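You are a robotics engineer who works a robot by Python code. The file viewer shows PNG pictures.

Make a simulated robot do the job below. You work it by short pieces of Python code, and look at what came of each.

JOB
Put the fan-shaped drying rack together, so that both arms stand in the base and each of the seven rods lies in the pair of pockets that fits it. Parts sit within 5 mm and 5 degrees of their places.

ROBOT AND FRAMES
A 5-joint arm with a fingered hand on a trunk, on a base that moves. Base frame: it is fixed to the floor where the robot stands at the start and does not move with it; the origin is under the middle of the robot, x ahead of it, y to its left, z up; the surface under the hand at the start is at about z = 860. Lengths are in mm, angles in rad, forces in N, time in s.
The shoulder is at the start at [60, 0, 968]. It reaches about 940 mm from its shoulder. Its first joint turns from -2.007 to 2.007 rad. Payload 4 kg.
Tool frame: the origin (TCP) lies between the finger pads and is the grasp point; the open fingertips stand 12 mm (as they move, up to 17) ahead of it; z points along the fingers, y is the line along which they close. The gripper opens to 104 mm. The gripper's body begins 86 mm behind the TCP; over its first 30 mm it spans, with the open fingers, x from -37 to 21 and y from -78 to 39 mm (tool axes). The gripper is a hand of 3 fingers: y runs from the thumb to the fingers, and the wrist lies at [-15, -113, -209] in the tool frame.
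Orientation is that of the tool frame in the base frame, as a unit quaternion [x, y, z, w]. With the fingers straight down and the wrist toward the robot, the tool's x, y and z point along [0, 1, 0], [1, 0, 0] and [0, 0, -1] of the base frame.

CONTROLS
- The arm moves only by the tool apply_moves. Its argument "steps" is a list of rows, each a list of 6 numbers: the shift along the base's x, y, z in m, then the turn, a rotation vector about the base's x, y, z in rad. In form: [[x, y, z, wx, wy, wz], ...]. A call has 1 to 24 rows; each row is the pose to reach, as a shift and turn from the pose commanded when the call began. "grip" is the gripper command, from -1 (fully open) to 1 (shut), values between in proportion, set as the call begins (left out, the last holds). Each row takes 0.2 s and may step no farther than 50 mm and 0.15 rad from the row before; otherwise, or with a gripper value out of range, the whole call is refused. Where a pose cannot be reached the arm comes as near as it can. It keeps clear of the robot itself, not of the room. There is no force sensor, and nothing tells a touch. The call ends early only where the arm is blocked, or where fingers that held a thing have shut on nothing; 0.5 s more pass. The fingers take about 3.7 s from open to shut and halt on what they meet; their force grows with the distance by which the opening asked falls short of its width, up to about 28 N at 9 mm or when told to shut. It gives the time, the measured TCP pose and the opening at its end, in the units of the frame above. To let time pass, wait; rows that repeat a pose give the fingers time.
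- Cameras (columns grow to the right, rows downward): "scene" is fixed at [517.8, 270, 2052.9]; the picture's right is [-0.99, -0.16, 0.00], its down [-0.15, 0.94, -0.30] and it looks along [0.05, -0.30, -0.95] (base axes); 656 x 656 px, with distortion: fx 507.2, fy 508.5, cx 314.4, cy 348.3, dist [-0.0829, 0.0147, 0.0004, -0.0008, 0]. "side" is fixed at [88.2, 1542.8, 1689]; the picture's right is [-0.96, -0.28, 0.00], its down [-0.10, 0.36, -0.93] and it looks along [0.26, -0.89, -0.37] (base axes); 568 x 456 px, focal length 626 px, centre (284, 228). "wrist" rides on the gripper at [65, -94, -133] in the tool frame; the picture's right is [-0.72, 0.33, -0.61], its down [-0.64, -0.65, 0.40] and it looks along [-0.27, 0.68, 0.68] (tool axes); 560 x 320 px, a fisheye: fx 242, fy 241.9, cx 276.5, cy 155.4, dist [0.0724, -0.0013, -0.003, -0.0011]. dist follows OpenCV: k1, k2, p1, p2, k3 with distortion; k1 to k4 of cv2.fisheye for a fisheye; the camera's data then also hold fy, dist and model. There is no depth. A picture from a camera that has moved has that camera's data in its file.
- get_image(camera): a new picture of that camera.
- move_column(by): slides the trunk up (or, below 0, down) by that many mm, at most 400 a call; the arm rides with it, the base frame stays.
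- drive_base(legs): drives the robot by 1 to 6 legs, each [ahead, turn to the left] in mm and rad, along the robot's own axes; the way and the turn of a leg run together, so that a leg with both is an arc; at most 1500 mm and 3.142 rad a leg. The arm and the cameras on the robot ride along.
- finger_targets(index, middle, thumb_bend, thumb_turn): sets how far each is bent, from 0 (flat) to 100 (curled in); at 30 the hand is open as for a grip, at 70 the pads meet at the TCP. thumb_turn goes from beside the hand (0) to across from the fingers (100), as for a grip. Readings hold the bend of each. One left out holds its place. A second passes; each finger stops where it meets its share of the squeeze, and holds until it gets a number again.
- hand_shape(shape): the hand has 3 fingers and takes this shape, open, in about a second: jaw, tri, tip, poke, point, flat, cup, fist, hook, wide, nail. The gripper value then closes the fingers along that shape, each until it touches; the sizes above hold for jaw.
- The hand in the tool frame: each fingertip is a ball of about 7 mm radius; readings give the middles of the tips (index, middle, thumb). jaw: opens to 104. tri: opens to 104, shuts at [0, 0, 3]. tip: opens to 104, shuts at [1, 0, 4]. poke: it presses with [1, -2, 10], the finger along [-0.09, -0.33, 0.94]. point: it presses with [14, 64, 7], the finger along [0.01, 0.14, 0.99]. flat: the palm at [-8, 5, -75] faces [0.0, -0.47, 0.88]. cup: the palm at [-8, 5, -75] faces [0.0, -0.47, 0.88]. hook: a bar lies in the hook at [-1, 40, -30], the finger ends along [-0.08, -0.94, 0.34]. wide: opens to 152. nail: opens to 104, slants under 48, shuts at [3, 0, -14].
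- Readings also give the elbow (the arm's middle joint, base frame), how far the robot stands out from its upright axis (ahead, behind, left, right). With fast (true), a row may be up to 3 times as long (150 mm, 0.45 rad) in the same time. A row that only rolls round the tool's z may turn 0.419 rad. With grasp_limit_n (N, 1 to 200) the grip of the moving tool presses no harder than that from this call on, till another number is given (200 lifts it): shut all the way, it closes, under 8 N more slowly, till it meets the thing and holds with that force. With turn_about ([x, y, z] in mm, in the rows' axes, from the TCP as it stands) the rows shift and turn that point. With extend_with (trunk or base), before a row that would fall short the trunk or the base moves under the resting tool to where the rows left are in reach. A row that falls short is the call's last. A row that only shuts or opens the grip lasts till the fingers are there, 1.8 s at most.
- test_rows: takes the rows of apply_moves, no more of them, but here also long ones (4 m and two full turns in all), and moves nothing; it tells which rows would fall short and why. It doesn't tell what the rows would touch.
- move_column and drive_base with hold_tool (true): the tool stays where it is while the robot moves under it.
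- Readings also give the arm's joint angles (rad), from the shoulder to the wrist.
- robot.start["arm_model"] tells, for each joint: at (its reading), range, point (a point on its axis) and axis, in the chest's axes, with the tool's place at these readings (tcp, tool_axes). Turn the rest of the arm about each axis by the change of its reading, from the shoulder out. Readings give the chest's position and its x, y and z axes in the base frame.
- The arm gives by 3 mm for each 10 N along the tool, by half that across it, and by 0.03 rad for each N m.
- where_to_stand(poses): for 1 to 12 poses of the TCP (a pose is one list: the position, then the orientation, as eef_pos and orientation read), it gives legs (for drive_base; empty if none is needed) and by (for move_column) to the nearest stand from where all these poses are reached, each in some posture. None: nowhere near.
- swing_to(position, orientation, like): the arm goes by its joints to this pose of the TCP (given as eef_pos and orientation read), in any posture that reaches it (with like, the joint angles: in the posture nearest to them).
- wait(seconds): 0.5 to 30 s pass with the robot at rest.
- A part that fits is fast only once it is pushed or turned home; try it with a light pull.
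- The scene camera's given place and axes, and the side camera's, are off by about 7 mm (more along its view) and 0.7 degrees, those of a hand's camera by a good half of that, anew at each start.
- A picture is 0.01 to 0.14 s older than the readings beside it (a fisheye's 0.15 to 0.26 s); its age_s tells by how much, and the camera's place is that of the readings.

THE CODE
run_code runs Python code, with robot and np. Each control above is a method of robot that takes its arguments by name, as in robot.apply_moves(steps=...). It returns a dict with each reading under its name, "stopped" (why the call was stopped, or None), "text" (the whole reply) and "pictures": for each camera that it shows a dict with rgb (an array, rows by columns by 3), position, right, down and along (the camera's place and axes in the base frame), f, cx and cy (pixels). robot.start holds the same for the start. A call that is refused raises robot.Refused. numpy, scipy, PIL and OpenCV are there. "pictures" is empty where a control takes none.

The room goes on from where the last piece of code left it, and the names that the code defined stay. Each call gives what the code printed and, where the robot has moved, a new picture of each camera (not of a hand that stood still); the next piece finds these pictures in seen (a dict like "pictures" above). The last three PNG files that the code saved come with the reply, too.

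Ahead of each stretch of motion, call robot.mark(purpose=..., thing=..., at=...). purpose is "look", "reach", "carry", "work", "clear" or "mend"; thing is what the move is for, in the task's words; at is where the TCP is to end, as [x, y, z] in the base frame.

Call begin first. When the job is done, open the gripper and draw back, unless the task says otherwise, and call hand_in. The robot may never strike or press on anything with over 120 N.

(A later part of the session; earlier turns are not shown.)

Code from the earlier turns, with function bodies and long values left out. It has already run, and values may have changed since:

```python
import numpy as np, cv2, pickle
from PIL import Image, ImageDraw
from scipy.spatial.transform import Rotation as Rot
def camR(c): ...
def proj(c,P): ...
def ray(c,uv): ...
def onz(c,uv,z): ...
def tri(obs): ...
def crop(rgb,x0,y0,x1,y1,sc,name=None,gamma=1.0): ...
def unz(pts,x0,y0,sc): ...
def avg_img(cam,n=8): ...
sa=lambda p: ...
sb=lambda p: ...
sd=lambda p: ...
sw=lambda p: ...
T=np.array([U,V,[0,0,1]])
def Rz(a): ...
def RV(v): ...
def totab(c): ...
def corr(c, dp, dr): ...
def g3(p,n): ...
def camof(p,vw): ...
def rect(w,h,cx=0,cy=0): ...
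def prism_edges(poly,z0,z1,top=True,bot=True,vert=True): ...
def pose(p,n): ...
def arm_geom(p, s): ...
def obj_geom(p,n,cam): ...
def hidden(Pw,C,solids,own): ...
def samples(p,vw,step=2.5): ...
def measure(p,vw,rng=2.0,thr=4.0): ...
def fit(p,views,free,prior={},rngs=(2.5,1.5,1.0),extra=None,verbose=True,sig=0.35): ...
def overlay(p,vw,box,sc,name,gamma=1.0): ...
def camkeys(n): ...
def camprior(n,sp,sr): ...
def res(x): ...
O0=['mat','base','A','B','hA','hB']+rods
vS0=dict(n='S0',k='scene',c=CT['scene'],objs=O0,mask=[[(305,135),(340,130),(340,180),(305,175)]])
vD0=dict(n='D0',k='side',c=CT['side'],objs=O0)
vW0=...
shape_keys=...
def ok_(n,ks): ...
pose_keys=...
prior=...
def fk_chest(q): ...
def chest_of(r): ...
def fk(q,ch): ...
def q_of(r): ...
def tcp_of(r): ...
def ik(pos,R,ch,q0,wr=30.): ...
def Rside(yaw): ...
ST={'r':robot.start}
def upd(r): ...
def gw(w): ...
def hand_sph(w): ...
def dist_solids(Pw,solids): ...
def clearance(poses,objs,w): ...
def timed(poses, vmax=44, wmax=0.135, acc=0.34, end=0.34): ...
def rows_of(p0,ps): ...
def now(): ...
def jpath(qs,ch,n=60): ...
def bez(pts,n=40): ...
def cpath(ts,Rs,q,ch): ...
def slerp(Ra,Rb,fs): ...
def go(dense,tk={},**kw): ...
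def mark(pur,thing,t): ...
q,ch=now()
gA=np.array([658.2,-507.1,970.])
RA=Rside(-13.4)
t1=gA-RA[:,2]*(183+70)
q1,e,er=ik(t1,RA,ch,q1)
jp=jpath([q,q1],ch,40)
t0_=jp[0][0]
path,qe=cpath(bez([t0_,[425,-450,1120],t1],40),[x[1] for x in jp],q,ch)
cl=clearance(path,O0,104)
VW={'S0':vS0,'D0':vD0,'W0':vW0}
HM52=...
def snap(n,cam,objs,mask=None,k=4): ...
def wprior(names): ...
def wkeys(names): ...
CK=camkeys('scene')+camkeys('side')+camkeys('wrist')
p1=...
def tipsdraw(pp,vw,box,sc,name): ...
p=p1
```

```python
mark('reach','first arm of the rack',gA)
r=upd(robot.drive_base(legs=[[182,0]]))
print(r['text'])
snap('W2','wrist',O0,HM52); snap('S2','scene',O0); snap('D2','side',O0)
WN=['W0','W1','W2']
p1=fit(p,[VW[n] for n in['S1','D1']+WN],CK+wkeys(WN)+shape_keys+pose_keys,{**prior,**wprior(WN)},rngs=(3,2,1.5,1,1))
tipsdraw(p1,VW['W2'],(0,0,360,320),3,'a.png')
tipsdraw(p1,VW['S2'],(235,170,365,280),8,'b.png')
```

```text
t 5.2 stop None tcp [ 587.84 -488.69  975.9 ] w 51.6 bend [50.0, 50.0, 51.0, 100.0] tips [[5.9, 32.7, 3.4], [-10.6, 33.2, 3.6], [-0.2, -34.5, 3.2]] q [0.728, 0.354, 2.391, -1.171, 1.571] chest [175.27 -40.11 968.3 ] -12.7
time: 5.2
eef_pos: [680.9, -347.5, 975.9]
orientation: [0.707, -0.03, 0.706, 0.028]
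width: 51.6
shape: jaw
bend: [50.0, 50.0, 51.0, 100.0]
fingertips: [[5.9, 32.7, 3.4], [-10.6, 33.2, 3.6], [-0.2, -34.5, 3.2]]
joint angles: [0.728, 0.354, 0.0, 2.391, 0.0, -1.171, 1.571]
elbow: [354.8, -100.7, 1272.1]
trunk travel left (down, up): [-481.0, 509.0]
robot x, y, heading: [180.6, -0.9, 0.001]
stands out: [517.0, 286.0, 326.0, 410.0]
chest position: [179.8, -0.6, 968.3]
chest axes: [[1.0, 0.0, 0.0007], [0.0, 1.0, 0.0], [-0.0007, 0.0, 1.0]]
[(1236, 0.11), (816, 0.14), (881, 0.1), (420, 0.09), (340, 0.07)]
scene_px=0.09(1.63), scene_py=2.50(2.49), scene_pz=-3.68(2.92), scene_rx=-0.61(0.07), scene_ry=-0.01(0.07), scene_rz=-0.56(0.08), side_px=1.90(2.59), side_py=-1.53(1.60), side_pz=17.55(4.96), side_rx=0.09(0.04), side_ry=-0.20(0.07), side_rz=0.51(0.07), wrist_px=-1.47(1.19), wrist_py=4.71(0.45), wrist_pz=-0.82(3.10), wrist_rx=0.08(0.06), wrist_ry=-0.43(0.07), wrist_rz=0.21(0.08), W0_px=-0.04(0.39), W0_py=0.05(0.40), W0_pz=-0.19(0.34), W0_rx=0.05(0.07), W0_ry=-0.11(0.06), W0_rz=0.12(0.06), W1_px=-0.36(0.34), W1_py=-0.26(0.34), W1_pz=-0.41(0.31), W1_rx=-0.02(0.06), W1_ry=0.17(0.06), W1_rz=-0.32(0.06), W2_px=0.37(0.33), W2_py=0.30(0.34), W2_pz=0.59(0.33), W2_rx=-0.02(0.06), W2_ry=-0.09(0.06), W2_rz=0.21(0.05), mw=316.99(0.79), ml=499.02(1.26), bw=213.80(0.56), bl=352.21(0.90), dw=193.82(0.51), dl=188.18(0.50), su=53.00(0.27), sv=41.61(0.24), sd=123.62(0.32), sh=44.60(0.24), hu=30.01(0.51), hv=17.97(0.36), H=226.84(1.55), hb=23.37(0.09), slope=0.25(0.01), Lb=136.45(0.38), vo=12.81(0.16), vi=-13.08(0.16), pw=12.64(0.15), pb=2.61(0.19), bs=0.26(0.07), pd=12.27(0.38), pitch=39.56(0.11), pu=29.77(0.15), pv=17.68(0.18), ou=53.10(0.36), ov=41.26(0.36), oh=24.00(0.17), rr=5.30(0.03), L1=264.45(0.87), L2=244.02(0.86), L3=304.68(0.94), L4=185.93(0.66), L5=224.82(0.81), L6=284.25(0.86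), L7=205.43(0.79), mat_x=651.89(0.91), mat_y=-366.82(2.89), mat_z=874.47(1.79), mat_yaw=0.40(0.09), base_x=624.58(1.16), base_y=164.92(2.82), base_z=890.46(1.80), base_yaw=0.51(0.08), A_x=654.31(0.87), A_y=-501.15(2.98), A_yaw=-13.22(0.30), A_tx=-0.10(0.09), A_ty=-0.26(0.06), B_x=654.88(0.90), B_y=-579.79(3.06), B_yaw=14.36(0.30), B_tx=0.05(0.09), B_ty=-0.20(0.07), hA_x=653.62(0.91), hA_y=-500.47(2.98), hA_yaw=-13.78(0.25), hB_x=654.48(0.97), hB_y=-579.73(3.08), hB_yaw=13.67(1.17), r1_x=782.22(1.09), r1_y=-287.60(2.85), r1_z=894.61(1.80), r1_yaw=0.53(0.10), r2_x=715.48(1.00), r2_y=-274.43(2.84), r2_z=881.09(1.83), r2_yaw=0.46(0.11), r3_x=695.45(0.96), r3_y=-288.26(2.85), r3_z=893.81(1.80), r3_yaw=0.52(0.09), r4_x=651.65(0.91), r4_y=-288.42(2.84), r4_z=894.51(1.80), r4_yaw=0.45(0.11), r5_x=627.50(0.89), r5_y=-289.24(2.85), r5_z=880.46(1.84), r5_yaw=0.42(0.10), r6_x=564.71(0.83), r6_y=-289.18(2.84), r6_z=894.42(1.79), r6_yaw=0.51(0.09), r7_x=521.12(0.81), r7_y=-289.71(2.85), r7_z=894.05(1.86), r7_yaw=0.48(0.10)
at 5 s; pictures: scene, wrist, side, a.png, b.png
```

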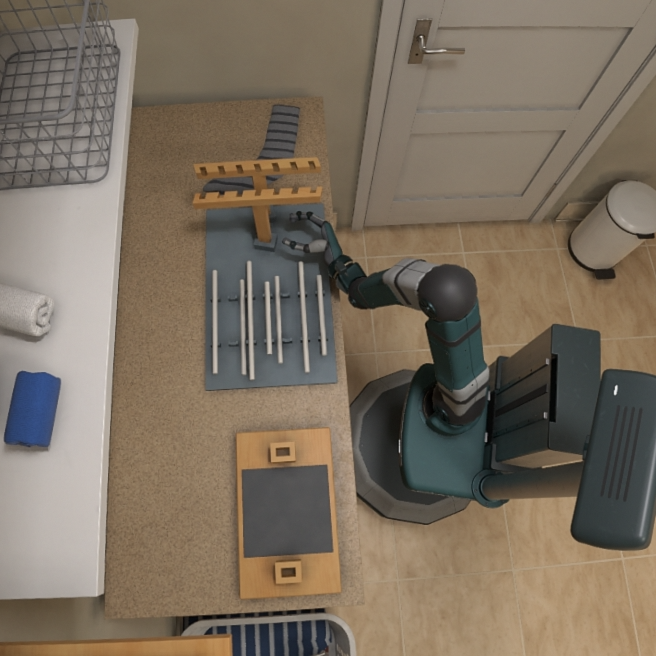

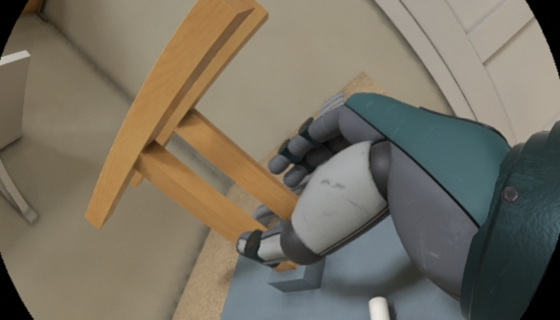

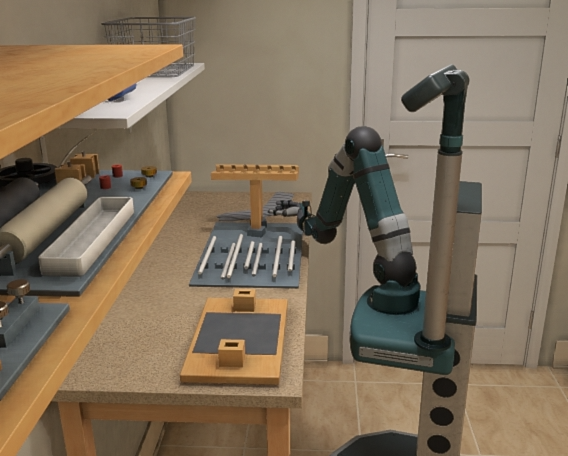

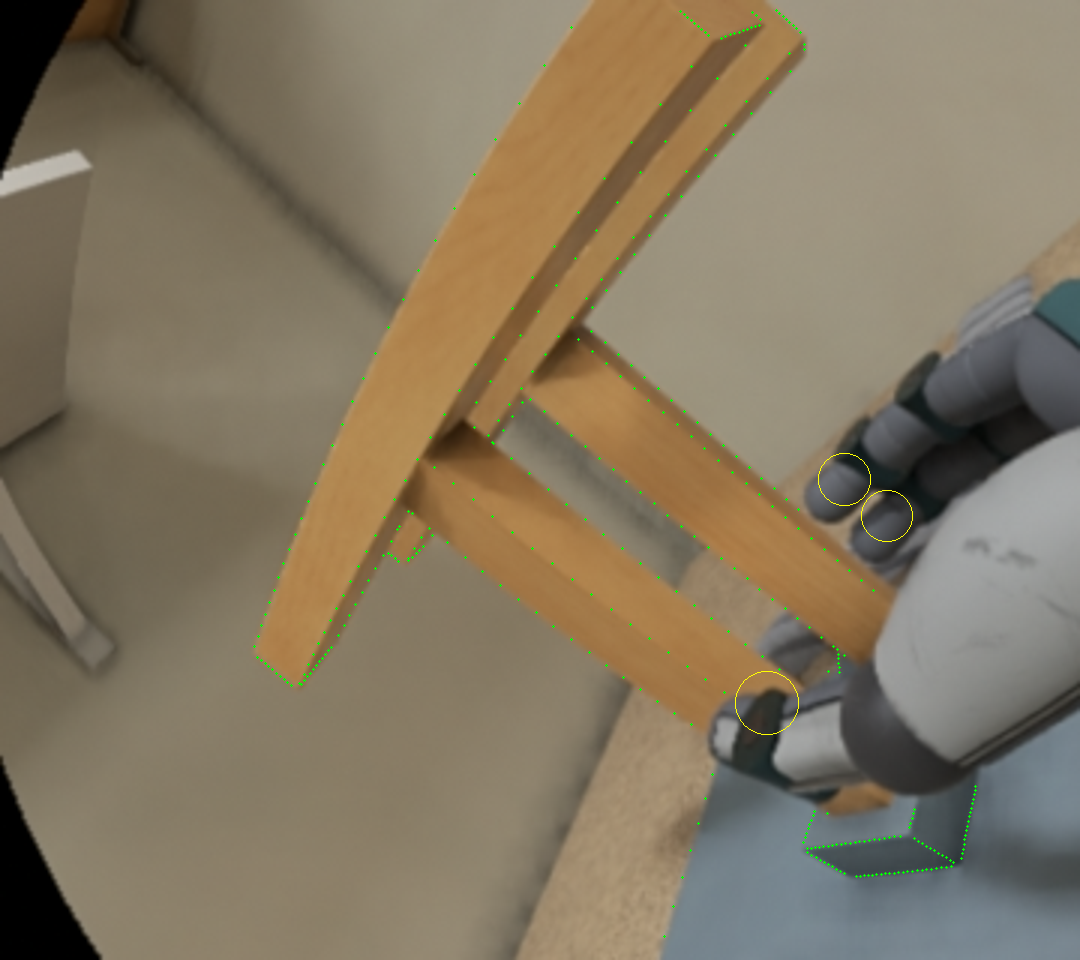

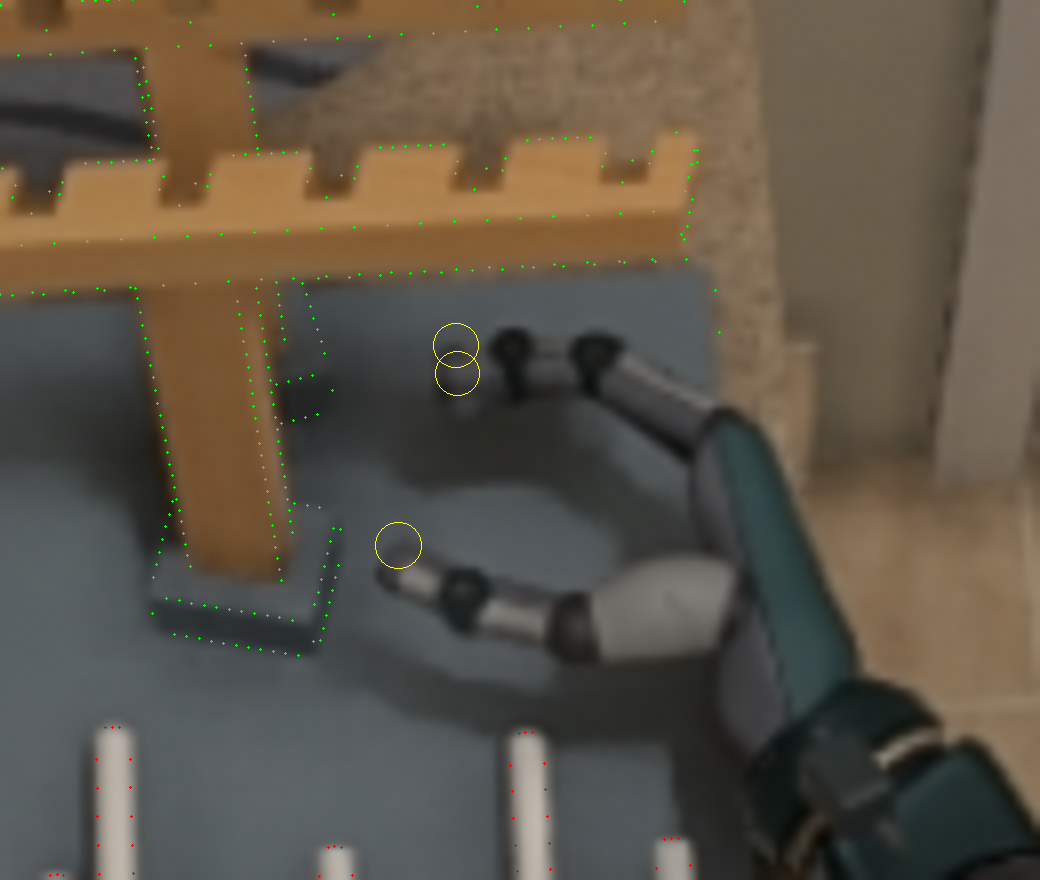

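```python
for n in WN:
    v=VW[n]; t,R=tcp_of(v['r']); c=v['c']; tf,Rf,_=fk(q_of(v['r']),chest_of(v['r']))
    print(n,'cam in tool',R.T@(c['position']-t),np.degrees(Rot.from_matrix(camR(c)@R).as_rotvec()),'fk-read',tf-t,np.degrees(Rot.from_matrix(Rf@R.T).as_rotvec()), 'cam',c['position'],np.degrees(Rot.from_matrix(camR(c)).as_rotvec()))
TIPS=[('S1',0,unz((210,174),345,210,10),.5),('S1',1,unz((203,206),345,210,10),.5),('S1',2,unz((143,424),345,210,10),.7),
      ('S2',1,unz((462,393),235,170,8),.6),('S2',2,unz((402,563),235,170,8),.7),
      ('D0',0,unz((208,514),275,105,14),.4),('D0',1,unz((258,510),275,105,14),.4),('D0',2,unz((572,603),275,105,14),.5),
      ('W1',0,unz((457,281),220,130,8),1.5),('W1',1,unz((577,387),220,130,8),1.5)]
def tipres(q):
    r=[]
    for n,i,uv,sg in TIPS:
        v=VW[n]; t,R=tcp_of(v['r']); cm=corr(v['c'],g3(q,v['k']+'_p'),g3(q,v['k']+'_r'))
        r+=list((proj(cm,t+R@np.array(v['r']['fingertips'][i]))[0]-uv)/sg)
    return r
def wprior(names,sp=.7,sr=.2): 
    d={}
    for n in names: d.update(camprior(n,sp,sr))
    return d
p1=fit(p1,[VW[n] for n in['S1','D1']+WN],CK+wkeys(WN)+shape_keys+pose_keys,{**prior,**wprior(WN)},rngs=(1.5,1,1),extra=tipres)
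print(np.array(tipres(p1)))
```

```text
W0 cam in tool [  66.49  -95.08 -131.27] [  38.93  -47.95 -134.22] fk-read [-0.51  0.17  0.35] [-0.03  0.11  0.09] cam [ 477.64 -344.54 1334.2 ] [-96.54 119.01 -64.1 ]
W1 cam in tool [  64.53  -95.46 -132.35] [  38.78  -48.11 -134.32] fk-read [-0.02 -0.01  0.42] [-0.12 -0.   -0.01] cam [ 314.86 -317.69 1040.4 ] [ -21.43 -115.13   70.15]
W2 cam in tool [  64.33  -96.96 -132.38] [  38.91  -48.03 -134.16] fk-read [0.25 0.94 0.04] [-0.04  0.02 -0.01] cam [ 490.57 -356.78 1040.7 ] [ -21.29 -115.26   70.25]
[(1236, 0.11), (811, 0.14), (879, 0.1), (425, 0.08), (342, 0.07)]
scene_px=-2.53(1.61), scene_py=-1.59(1.71), scene_pz=-5.73(2.60), scene_rx=-0.58(0.07), scene_ry=0.03(0.07), scene_rz=-0.56(0.10), side_px=-0.21(3.24), side_py=-0.60(1.59), side_pz=11.76(4.82), side_rx=0.10(0.04), side_ry=-0.16(0.09), side_rz=0.45(0.07), wrist_px=1.53(0.63), wrist_py=3.02(0.49), wrist_pz=5.71(1.03), wrist_rx=0.11(0.11), wrist_ry=-0.32(0.12), wrist_rz=0.10(0.12), W0_px=0.99(0.55), W0_py=0.82(0.56), W0_pz=-0.75(0.51), W0_rx=-0.03(0.13), W0_ry=-0.17(0.11), W0_rz=0.20(0.12), W1_px=-0.85(0.54), W1_py=-0.83(0.51), W1_pz=-0.65(0.49), W1_rx=-0.06(0.12), W1_ry=0.18(0.11), W1_rz=-0.39(0.11), W2_px=-0.09(0.47), W2_py=0.82(0.50), W2_pz=1.47(0.49), W2_rx=-0.04(0.12), W2_ry=-0.16(0.11), W2_rz=0.24(0.11), mw=319.11(0.84), ml=502.40(1.33), bw=215.19(0.58), bl=354.43(0.95), dw=195.09(0.54), dl=189.44(0.53), su=53.35(0.27), sv=41.91(0.24), sd=124.46(0.33), sh=44.75(0.25), hu=30.23(0.51), hv=18.11(0.36), H=224.03(0.71), hb=23.57(0.09), slope=0.25(0.01), Lb=137.34(0.40), vo=12.88(0.16), vi=-13.18(0.16), pw=12.72(0.15), pb=2.62(0.19), bs=0.27(0.07), pd=12.40(0.31), pitch=39.82(0.12), pu=30.00(0.16), pv=17.85(0.18), ou=53.47(0.37), ov=41.61(0.37), oh=24.22(0.17), rr=5.34(0.03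), L1=266.28(0.90), L2=245.67(0.89), L3=306.74(0.96), L4=187.17(0.68), L5=226.34(0.84), L6=286.17(0.90), L7=206.82(0.81), mat_x=653.78(0.64), mat_y=-374.47(0.93), mat_z=869.80(1.04), mat_yaw=0.38(0.11), base_x=626.46(1.16), base_y=160.89(1.52), base_z=885.97(1.06), base_yaw=0.49(0.10), A_x=655.94(0.61), A_y=-509.58(1.03), A_yaw=-13.38(0.31), A_tx=-0.15(0.09), A_ty=-0.15(0.06), B_x=656.48(0.67), B_y=-588.68(1.14), B_yaw=14.40(0.31), B_tx=0.04(0.09), B_ty=-0.09(0.07), hA_x=655.57(0.64), hA_y=-509.06(1.03), hA_yaw=-13.76(0.26), hB_x=656.39(0.73), hB_y=-588.93(1.18), hB_yaw=13.71(1.17), r1_x=785.02(0.89), r1_y=-294.69(1.06), r1_z=890.12(1.06), r1_yaw=0.52(0.11), r2_x=717.81(0.78), r2_y=-281.41(1.02), r2_z=876.59(1.11), r2_yaw=0.45(0.13), r3_x=697.67(0.72), r3_y=-295.30(0.99), r3_z=889.41(1.06), r3_yaw=0.50(0.11), r4_x=653.57(0.65), r4_y=-295.46(0.95), r4_z=890.18(1.06), r4_yaw=0.44(0.12), r5_x=629.24(0.62), r5_y=-296.28(0.95), r5_z=876.08(1.12), r5_yaw=0.40(0.12), r6_x=566.05(0.54), r6_y=-296.18(0.90), r6_z=890.17(1.04), r6_yaw=0.49(0.11), r7_x=522.18(0.51), r7_y=-296.69(0.91), r7_z=889.88(1.17), r7_yaw=0.46(0.12)
[-0.26 -0.8  -0.24 -0.54  0.5  -0.13  0.2  -0.44  0.36  0.05  0.08 -0.73  0.4  -0.87 -0.37 -1.06  0.1  -0.55 -0.02 -1.01]
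at 5 s; pictures: none, as the robot has not moved
```

```python
prior.update(sd=(125,.1),pitch=(40,.05),slope=(.25,.002),bs=(.25,.02))
p=fit(p1,[VW[n] for n in['S1','D1']+WN],CK+wkeys(WN)+shape_keys+pose_keys,{**prior,**wprior(WN,.9,.2)},rngs=(1,1),extra=tipres)
q,ch=now()
gA=np.array([p['A_x'],p['A_y'],975.])-RA@np.array([0,-.7,2.5])
t0_,R0_=fk(q,ch)[:2]
path,qe=cpath(bez([t0_,gA],15),slerp(R0_,RA,np.linspace(0,1,15)),q,ch)
print(gA,ik(gA,RA,ch,qe),clearance(path,O0,52))
mark('reach','first arm of the rack',gA)
r=go(path,tk=dict(vmax=30))
snap('W3','wrist',O0,HM52); snap('S3','scene',O0); snap('D3','side',O0)
tipsdraw(p,VW['W3'],(60,0,460,320),3,'a.png')
```

```text
[(1241, 0.11), (811, 0.13), (881, 0.09), (429, 0.07), (357, 0.08)]
scene_px=-1.79(1.62), scene_py=-0.43(1.65), scene_pz=-9.75(1.26), scene_rx=-0.56(0.07), scene_ry=-0.01(0.07), scene_rz=-0.54(0.10), side_px=-0.55(3.29), side_py=0.49(1.47), side_pz=3.87(2.18), side_rx=0.11(0.04), side_ry=-0.16(0.09), side_rz=0.44(0.07), wrist_px=1.89(0.60), wrist_py=2.89(0.55), wrist_pz=5.47(1.09), wrist_rx=0.11(0.11), wrist_ry=-0.33(0.12), wrist_rz=0.12(0.12), W0_px=1.23(0.64), W0_py=0.99(0.65), W0_pz=-1.01(0.59), W0_rx=-0.01(0.13), W0_ry=-0.16(0.11), W0_rz=0.21(0.12), W1_px=-0.55(0.59), W1_py=-0.95(0.60), W1_pz=-0.77(0.59), W1_rx=-0.06(0.12), W1_ry=0.21(0.11), W1_rz=-0.40(0.11), W2_px=-0.17(0.57), W2_py=1.13(0.56), W2_pz=1.88(0.55), W2_rx=-0.02(0.12), W2_ry=-0.14(0.11), W2_rz=0.24(0.11), mw=320.50(0.38), ml=504.62(0.66), bw=216.03(0.28), bl=355.65(0.41), dw=195.84(0.27), dl=190.18(0.26), su=53.55(0.24), sv=42.13(0.22), sd=124.99(0.09), sh=44.73(0.23), hu=30.36(0.51), hv=18.21(0.36), H=223.90(0.72), hb=23.67(0.08), slope=0.25(0.00), Lb=137.83(0.17), vo=12.96(0.16), vi=-13.22(0.16), pw=12.80(0.14), pb=2.65(0.19), bs=0.25(0.02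), pd=12.68(0.13), pitch=39.98(0.04), pu=30.08(0.14), pv=17.99(0.15), ou=53.71(0.35), ov=41.78(0.36), oh=24.34(0.16), rr=5.36(0.03), L1=267.41(0.65), L2=246.67(0.68), L3=308.03(0.65), L4=187.94(0.52), L5=227.28(0.65), L6=287.32(0.60), L7=207.68(0.65), mat_x=654.51(0.53), mat_y=-374.81(0.94), mat_z=868.68(0.78), mat_yaw=0.38(0.11), base_x=627.02(1.15), base_y=162.80(1.01), base_z=884.95(0.81), base_yaw=0.49(0.10), A_x=656.52(0.50), A_y=-510.31(0.96), A_yaw=-13.54(0.15), A_tx=-0.13(0.09), A_ty=-0.16(0.06), B_x=657.04(0.57), B_y=-589.79(0.98), B_yaw=14.50(0.15), B_tx=0.03(0.09), B_ty=-0.10(0.07), hA_x=656.25(0.53), hA_y=-509.90(0.95), hA_yaw=-13.78(0.26), hB_x=657.05(0.63), hB_y=-590.09(1.03), hB_yaw=13.70(1.17), r1_x=786.24(0.61), r1_y=-294.63(1.07), r1_z=889.17(0.86), r1_yaw=0.52(0.12), r2_x=718.76(0.60), r2_y=-281.30(1.02), r2_z=875.57(0.88), r2_yaw=0.45(0.13), r3_x=698.53(0.57), r3_y=-295.23(1.00), r3_z=888.42(0.85), r3_yaw=0.51(0.11), r4_x=654.24(0.56), r4_y=-295.40(0.95), r4_z=889.16(0.84), r4_yaw=0.44(0.12), r5_x=629.82(0.56), r5_y=-296.22(0.96), r5_z=875.01(0.89), r5_yaw=0.40(0.12), r6_x=566.36(0.53), r6_y=-296.08(0.91), r6_z=889.16(0.82), r6_yaw=0.48(0.11), r7_x=522.31(0.53), r7_y=-296.60(0.92), r7_z=888.87(0.96), r7_yaw=0.45(0.12)
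[ 653.92 -510.41  975.  ] (array([ 0.66,  0.46,  2.19, -1.08,  1.57]), array([0.01, 0.  , 0.  ]), array([ 0.  , -0.01, -0.28])) {'mat': (49.3, 14, 2), 'A': (15.1, 14, 13), 'r7': (24.3, 14, 1), 'table': (57.0, 14, 2), 'r6': (29.6, 14, 2), 'B': (22.5, 14, 7)}
t 6.5 stop None tcp [ 655.95 -509.88  974.6 ] w 51.6 bend [50.0, 50.0, 51.0, 100.0] tips [[5.9, 32.7, 3.4], [-10.6, 33.2, 3.6], [-0.2, -34.5, 3.2]] q [0.663, 0.463, 2.19, -1.079, 1.571] chest [175.73 -40.32 968.3 ] -12.71
["joints allow a turn about the tool's z of: [0.175, -0.175]"]
at 7 s; pictures: scene, wrist, side, a.png
```

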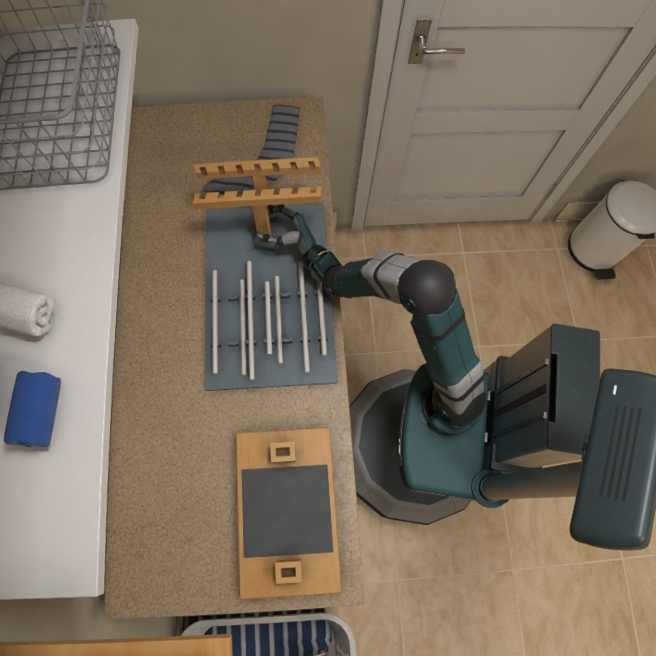

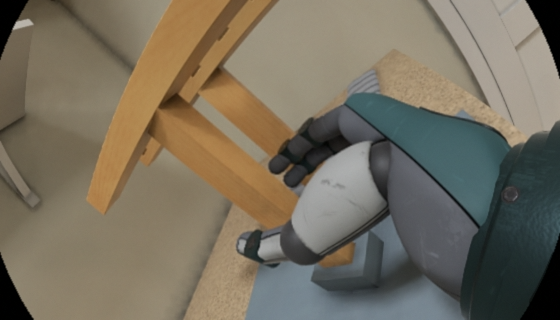

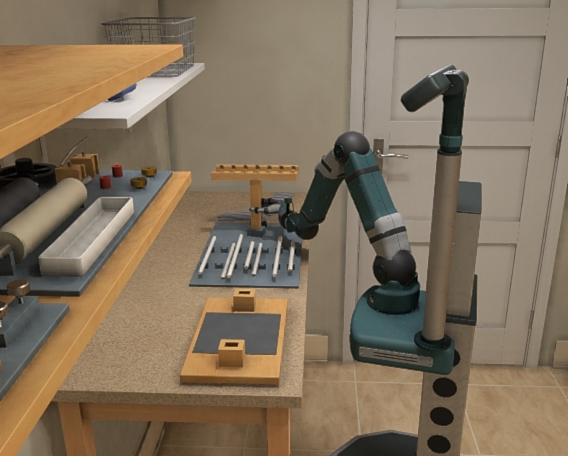

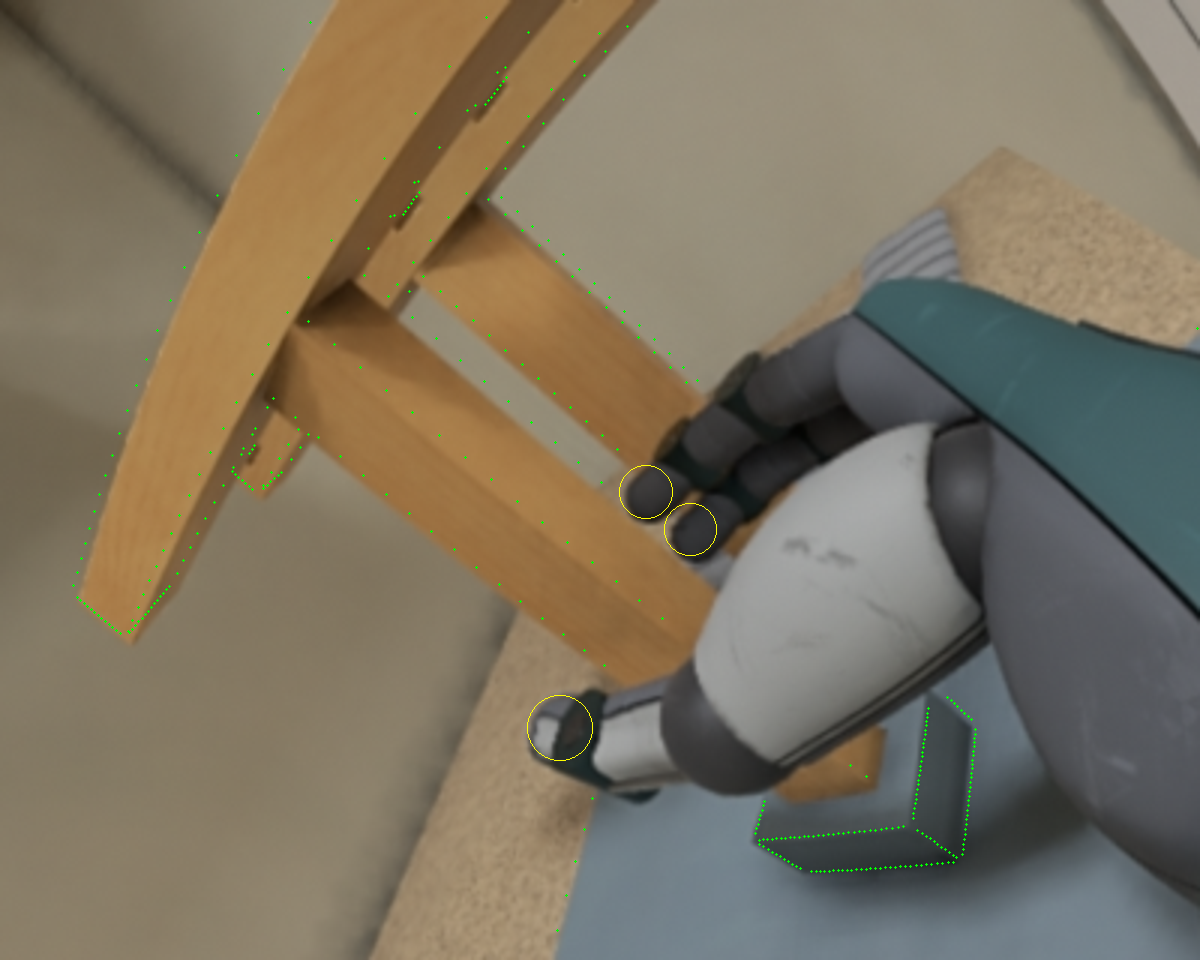

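```python
WN=['W0','W1','W2','W3']
MP=np.array([65,-94.4,-132.8])
MR=Rot.from_matrix([camR(VW[n]['c'])@tcp_of(VW[n]['r'])[1] for n in WN]).mean().as_matrix()   # cam axes (rows) in tool frame
def fused(r,c=None):
    L=[tcp_of(r),fk(q_of(r),chest_of(r))[:2]]; w=[1,1.3]
    if c is not None:
        R=camR(c).T@MR; L.append((c['position']-R@MP,R)); w.append(.8)
    return np.average([x[0] for x in L],0,w),Rot.from_matrix([x[1] for x in L]).mean(w).as_matrix()
def fusev(v):
    v.setdefault('c0',v['c']); t,R=fused(v['r'],v['c0']); c=dict(v['c0']); c['position']=t+R@MP; c['right'],c['down'],c['along']=MR@R.T; v['c']=c; v['tcp']=(t,R); return v
def tool_by_cam(p,v):
    # tool pose implied by the fitted camera pose
    c1=corr(v['c'],g3(p,'wrist_p'),g3(p,'wrist_r')); c2=camof(p,v); D=camR(c2).T@camR(c1); t,R=v['tcp']
    return c2['position']+D@(t-c1['position']),D@R
for n in WN:
    v=VW[n]; t,R=tcp_of(v['r']); c=v['c']; tf,Rf,_=fk(q_of(v['r']),chest_of(v['r']))
    print(n,R.T@(c['position']-t),Rf.T@(c['position']-tf),tf-t); fusev(v)
p=fit(p,[VW['W3']],wkeys(['W3']),wprior(WN,2,.3),rngs=(4,2,1))
p=fit(p,[VW[n] for n in['S1','D1']+WN],CK+wkeys(WN)+shape_keys+pose_keys,{**prior,**wprior(WN,.6,.1)},rngs=(2,1,1),extra=tipres)
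t,R=tool_by_cam(p,VW['W3']); Ra,ta=pose(p,'A')
print('post axis in tool',R.T@(ta+Ra@[0,0,t[2]-ta[2]]-t),np.degrees(Rot.from_matrix(Ra@Rside(0)@R.T).as_rotvec()))
tipsdraw(p,VW['W3'],(60,0,460,320),3,'a.png')
```

```text
W0 [  66.49  -95.08 -131.27] [  66.66  -94.62 -130.96] [-0.51  0.17  0.35]
W1 [  64.53  -95.46 -132.35] [  64.39  -95.32 -132.32] [-0.02 -0.01  0.42]
W2 [  64.33  -96.96 -132.38] [  64.37  -95.91 -132.36] [0.25 0.94 0.04]
W3 [  64.37  -94.16 -133.05] [  64.45  -95.58 -131.62] [-1.75 -0.86 -0.45]
[(298, 0.09)]
W3_px=1.40(0.14), W3_py=-0.79(0.21), W3_pz=-2.51(0.08), W3_rx=0.01(0.06), W3_ry=-0.22(0.04), W3_rz=0.32(0.03)
[(1243, 0.1), (831, 0.14), (881, 0.1), (427, 0.08), (358, 0.08), (297, 0.07)]
scene_px=-1.90(1.47), scene_py=-1.30(1.58), scene_pz=-11.37(1.16), scene_rx=-0.61(0.06), scene_ry=-0.00(0.07), scene_rz=-0.56(0.08), side_px=0.26(2.61), side_py=-0.72(1.45), side_pz=2.72(2.10), side_rx=0.09(0.04), side_ry=-0.18(0.07), side_rz=0.44(0.07), wrist_px=1.64(0.51), wrist_py=3.19(0.42), wrist_pz=4.21(0.96), wrist_rx=0.11(0.07), wrist_ry=-0.40(0.07), wrist_rz=0.25(0.08), W0_px=0.22(0.48), W0_py=0.28(0.49), W0_pz=-0.19(0.40), W0_rx=0.02(0.08), W0_ry=-0.11(0.06), W0_rz=0.11(0.06), W1_px=-0.45(0.40), W1_py=-0.49(0.42), W1_pz=-0.11(0.39), W1_rx=-0.02(0.07), W1_ry=0.23(0.06), W1_rz=-0.36(0.06), W2_px=-0.69(0.35), W2_py=1.78(0.37), W2_pz=2.04(0.33), W2_rx=-0.03(0.07), W2_ry=-0.06(0.06), W2_rz=0.09(0.05), W3_px=0.98(0.36), W3_py=-1.20(0.38), W3_pz=-1.70(0.34), W3_rx=0.01(0.07), W3_ry=-0.11(0.06), W3_rz=0.19(0.06), mw=320.68(0.37), ml=504.62(0.65), bw=216.24(0.28), bl=356.23(0.40), dw=196.03(0.26), dl=190.34(0.26), su=53.60(0.24), sv=42.09(0.22), sd=125.02(0.09), sh=45.09(0.23), hu=30.37(0.51), hv=18.17(0.36), H=224.53(0.61), hb=23.67(0.07), slope=0.25(0.00), Lb=137.88(0.16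), vo=12.98(0.14), vi=-13.27(0.14), pw=12.83(0.14), pb=2.64(0.18), bs=0.25(0.02), pd=12.74(0.10), pitch=39.99(0.04), pu=29.98(0.11), pv=18.00(0.12), ou=53.88(0.21), ov=41.69(0.23), oh=24.33(0.13), rr=5.36(0.03), L1=267.47(0.65), L2=246.78(0.68), L3=308.11(0.64), L4=188.07(0.52), L5=227.36(0.65), L6=287.44(0.60), L7=207.74(0.65), mat_x=654.53(0.49), mat_y=-374.25(0.87), mat_z=869.28(0.67), mat_yaw=0.39(0.09), base_x=626.89(0.95), base_y=163.59(0.94), base_z=885.59(0.72), base_yaw=0.51(0.08), A_x=656.64(0.44), A_y=-509.81(0.88), A_yaw=-13.54(0.13), A_tx=-0.07(0.08), A_ty=-0.15(0.06), B_x=657.21(0.47), B_y=-589.31(0.91), B_yaw=14.56(0.13), B_tx=0.10(0.08), B_ty=-0.11(0.06), hA_x=656.39(0.46), hA_y=-509.41(0.87), hA_yaw=-13.84(0.19), hB_x=657.17(0.56), hB_y=-589.63(0.95), hB_yaw=13.66(1.16), r1_x=786.34(0.56), r1_y=-294.06(0.96), r1_z=889.81(0.75), r1_yaw=0.53(0.10), r2_x=718.82(0.55), r2_y=-280.73(0.93), r2_z=876.18(0.79), r2_yaw=0.46(0.11), r3_x=698.57(0.52), r3_y=-294.70(0.91), r3_z=889.05(0.75), r3_yaw=0.52(0.09), r4_x=654.26(0.51), r4_y=-294.84(0.88), r4_z=889.80(0.74), r4_yaw=0.45(0.11), r5_x=629.84(0.51), r5_y=-295.72(0.90), r5_z=875.59(0.80), r5_yaw=0.41(0.10), r6_x=566.33(0.48), r6_y=-295.64(0.86), r6_z=889.74(0.73), r6_yaw=0.50(0.09), r7_x=522.25(0.48), r7_y=-296.17(0.88), r7_z=889.43(0.88), r7_yaw=0.47(0.10)
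post axis in tool [-0.01 -0.56  3.  ] [-0.23  0.    0.13]
at 7 s; pictures: a.png
```

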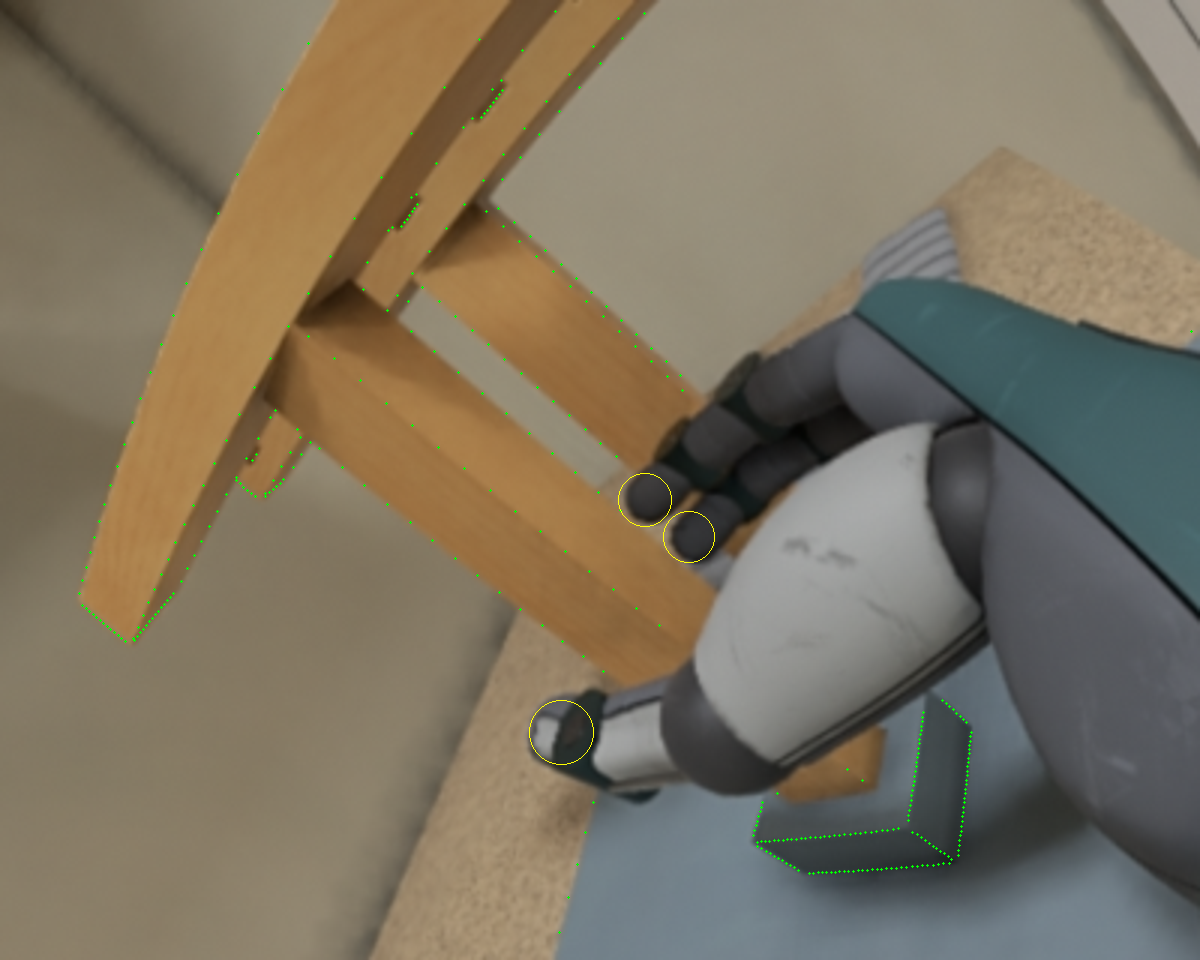

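```python
g=robot.get_image(camera='wrist'); print(g['text'],g['taken'],g['pictures']['wrist']['age_s'],np.abs(g['pictures']['wrist']['rgb']-VW['W3']['c']['rgb']).mean(),np.abs(g['pictures']['wrist']['rgb']-VW['W3']['c']['rgb']).max(),T@g['pictures']['wrist']['position'],VW['W3']['c0']['position'])
r=upd(robot.apply_moves(steps=[[0,0,0,0,0,0]],grip=1))
snap('W4','wrist',O0,HM52); fusev(VW['W4'])
for k3,k4 in zip(camkeys('W3'),camkeys('W4')): p[k4]=p[k3]
tipsdraw(p,VW['W4'],(60,0,460,320),3,'a.png')
```

```text
taken  0.169 2.3617843191964285 7.25 [ 549.08 -386.88 1039.1 ] [ 549.08 -386.88 1039.1 ]
t 8.7 stop None tcp [ 655.68 -509.72  974.8 ] w 8.7 bend [67.0, 67.0, 65.0, 100.0] tips [[6.5, 9.7, 4.5], [-12.0, 12.0, 4.0], [0.5, -15.9, 2.7]] q [0.663, 0.461, 2.192, -1.079, 1.571] chest [175.66 -40.2  968.3 ] -12.7
["joints allow a turn about the tool's z of: [0.175, -0.175]"]
at 9 s; pictures: scene, wrist, side, a.png
```

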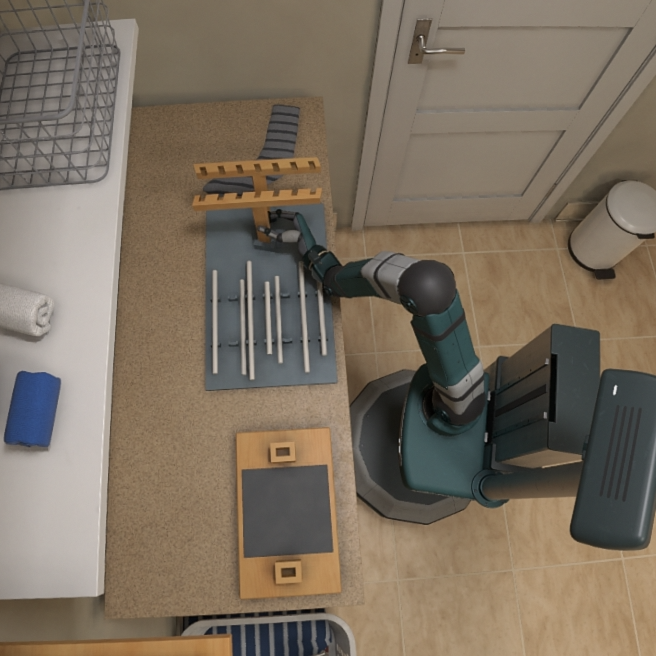

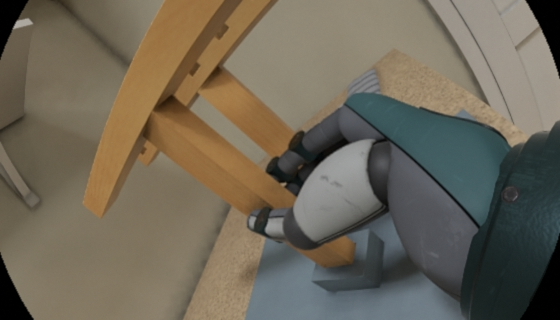

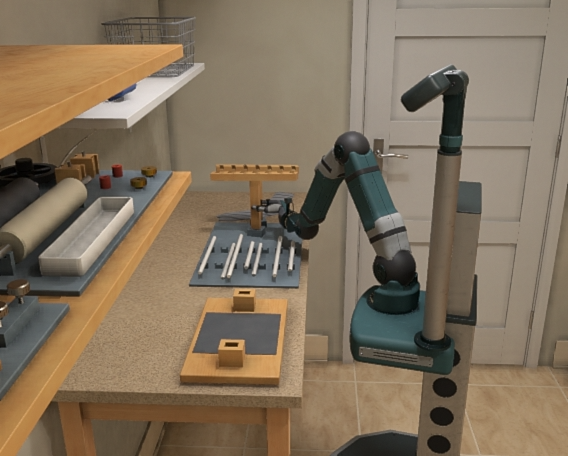

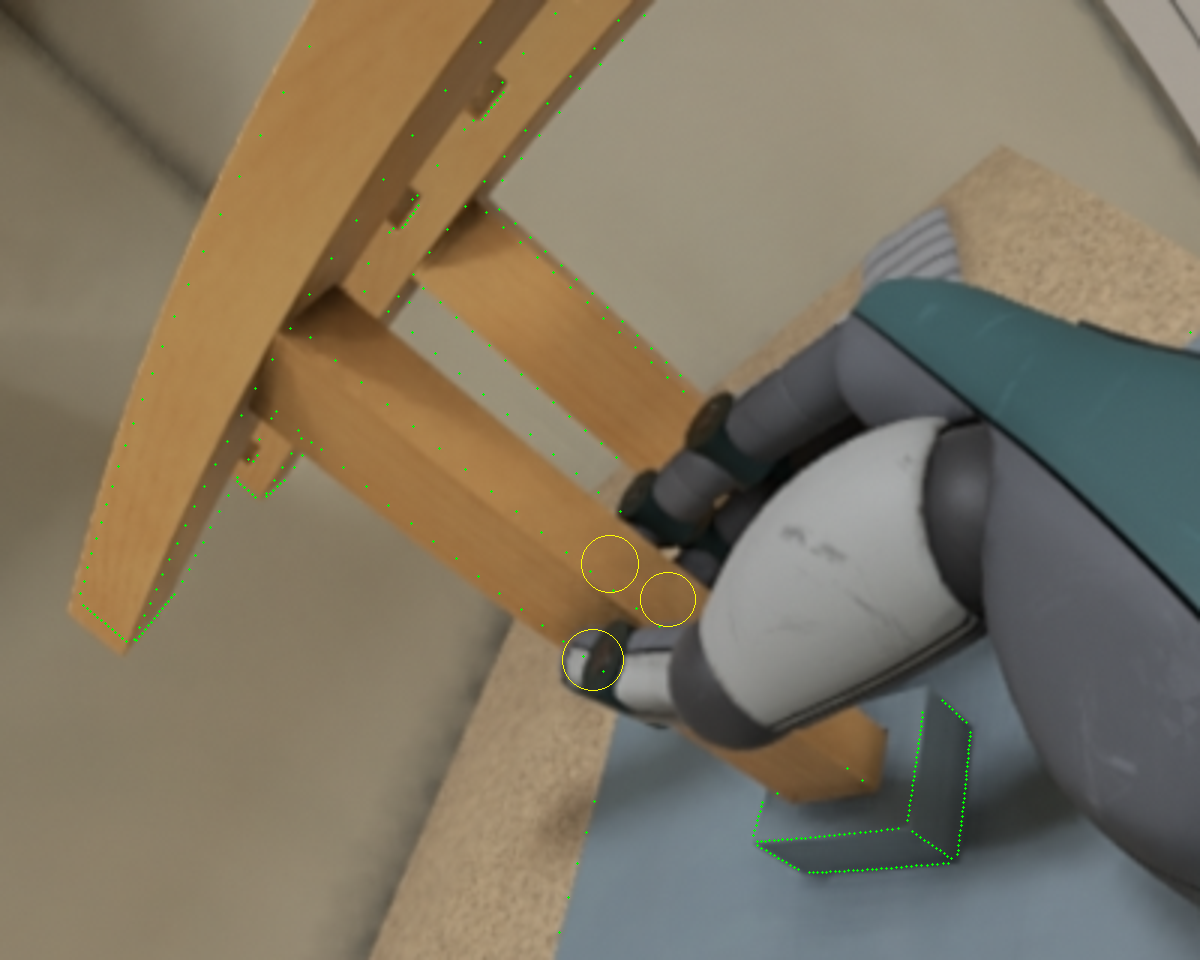

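```python
q,ch=now(); t0_,R0_=fk(q,ch)[:2]
tE=np.array([700,-385,1075.])
up=np.array([0,0,1.])
ts=np.r_[bez([t0_,t0_+32*up],10)[:-1],bez([t0_+32*up,t0_+100*up,tE],30)]
path,qe=cpath(ts,[R0_]*len(ts),q,ch)
print(qe,clearance(path,['B','base'],10),len(timed(path,acc=.15)))
mark('carry','first arm of the rack',[623,288,992])
r=go(path,tk=dict(acc=.15))
HM10=[[(244,222),(252,205),(275,200),(262,165),(290,130),(342,100),(355,88),(430,100),(520,140),(560,125),(560,320),(455,320),(405,250),(388,220),(345,239),(305,254),(275,246),(250,236)]]
for n,c in(('W5','wrist'),('S5','scene'),('D5','side')): snap(n,c,[o if o!='A' else 'A5' for o in O0],HM10 if c=='wrist' else None)
fusev(VW['W5'])
def setpose(p,n,R,t):
    z=R[:,2]; ax=np.cross([0,0,1],z); w=np.degrees(ax/max(np.linalg.norm(ax),1e-9)*np.arcsin(np.linalg.norm(ax))); Y=RV(w).T@R
    p.update({n+'_x':t[0],n+'_y':t[1],n+'_z':t[2],n+'_tx':w[0],n+'_ty':w[1],n+'_yaw':np.degrees(np.arctan2(Y[1,0],Y[0,0]))})
t,R=tool_by_cam(p,VW['W3']); Ra,ta=pose(p,'A'); inh=(R.T@Ra,R.T@(ta-t))
t,R=VW['W5']['tcp']; setpose(p,'A5',R@inh[0],t+R@inh[1])
overlay(p,VW['W5'],(60,0,460,320),3,'a.png'); crop(VW['W5']['c']['rgb'],290,210,410,310,8,'b.png');
```

```text
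[ 0.46  0.11  2.31 -0.85  1.57] {'B': (33.3, 8, 7), 'table': (56.9, 0, 2)} 9
t 10.8 stop None tcp [ 699.39 -385.39 1075.4 ] w 8.2 bend [67.0, 66.0, 65.0, 100.0] tips [[6.5, 9.7, 4.5], [-9.9, 12.8, 4.4], [0.3, -14.9, 3.0]] q [0.463, 0.103, 2.318, -0.85, 1.566] chest [176.83 -40.47 967.6 ] -12.71
["joints allow a turn about the tool's z of: [0.175, -0.175]"]
at 11 s; pictures: scene, wrist, side, a.png, b.png
```

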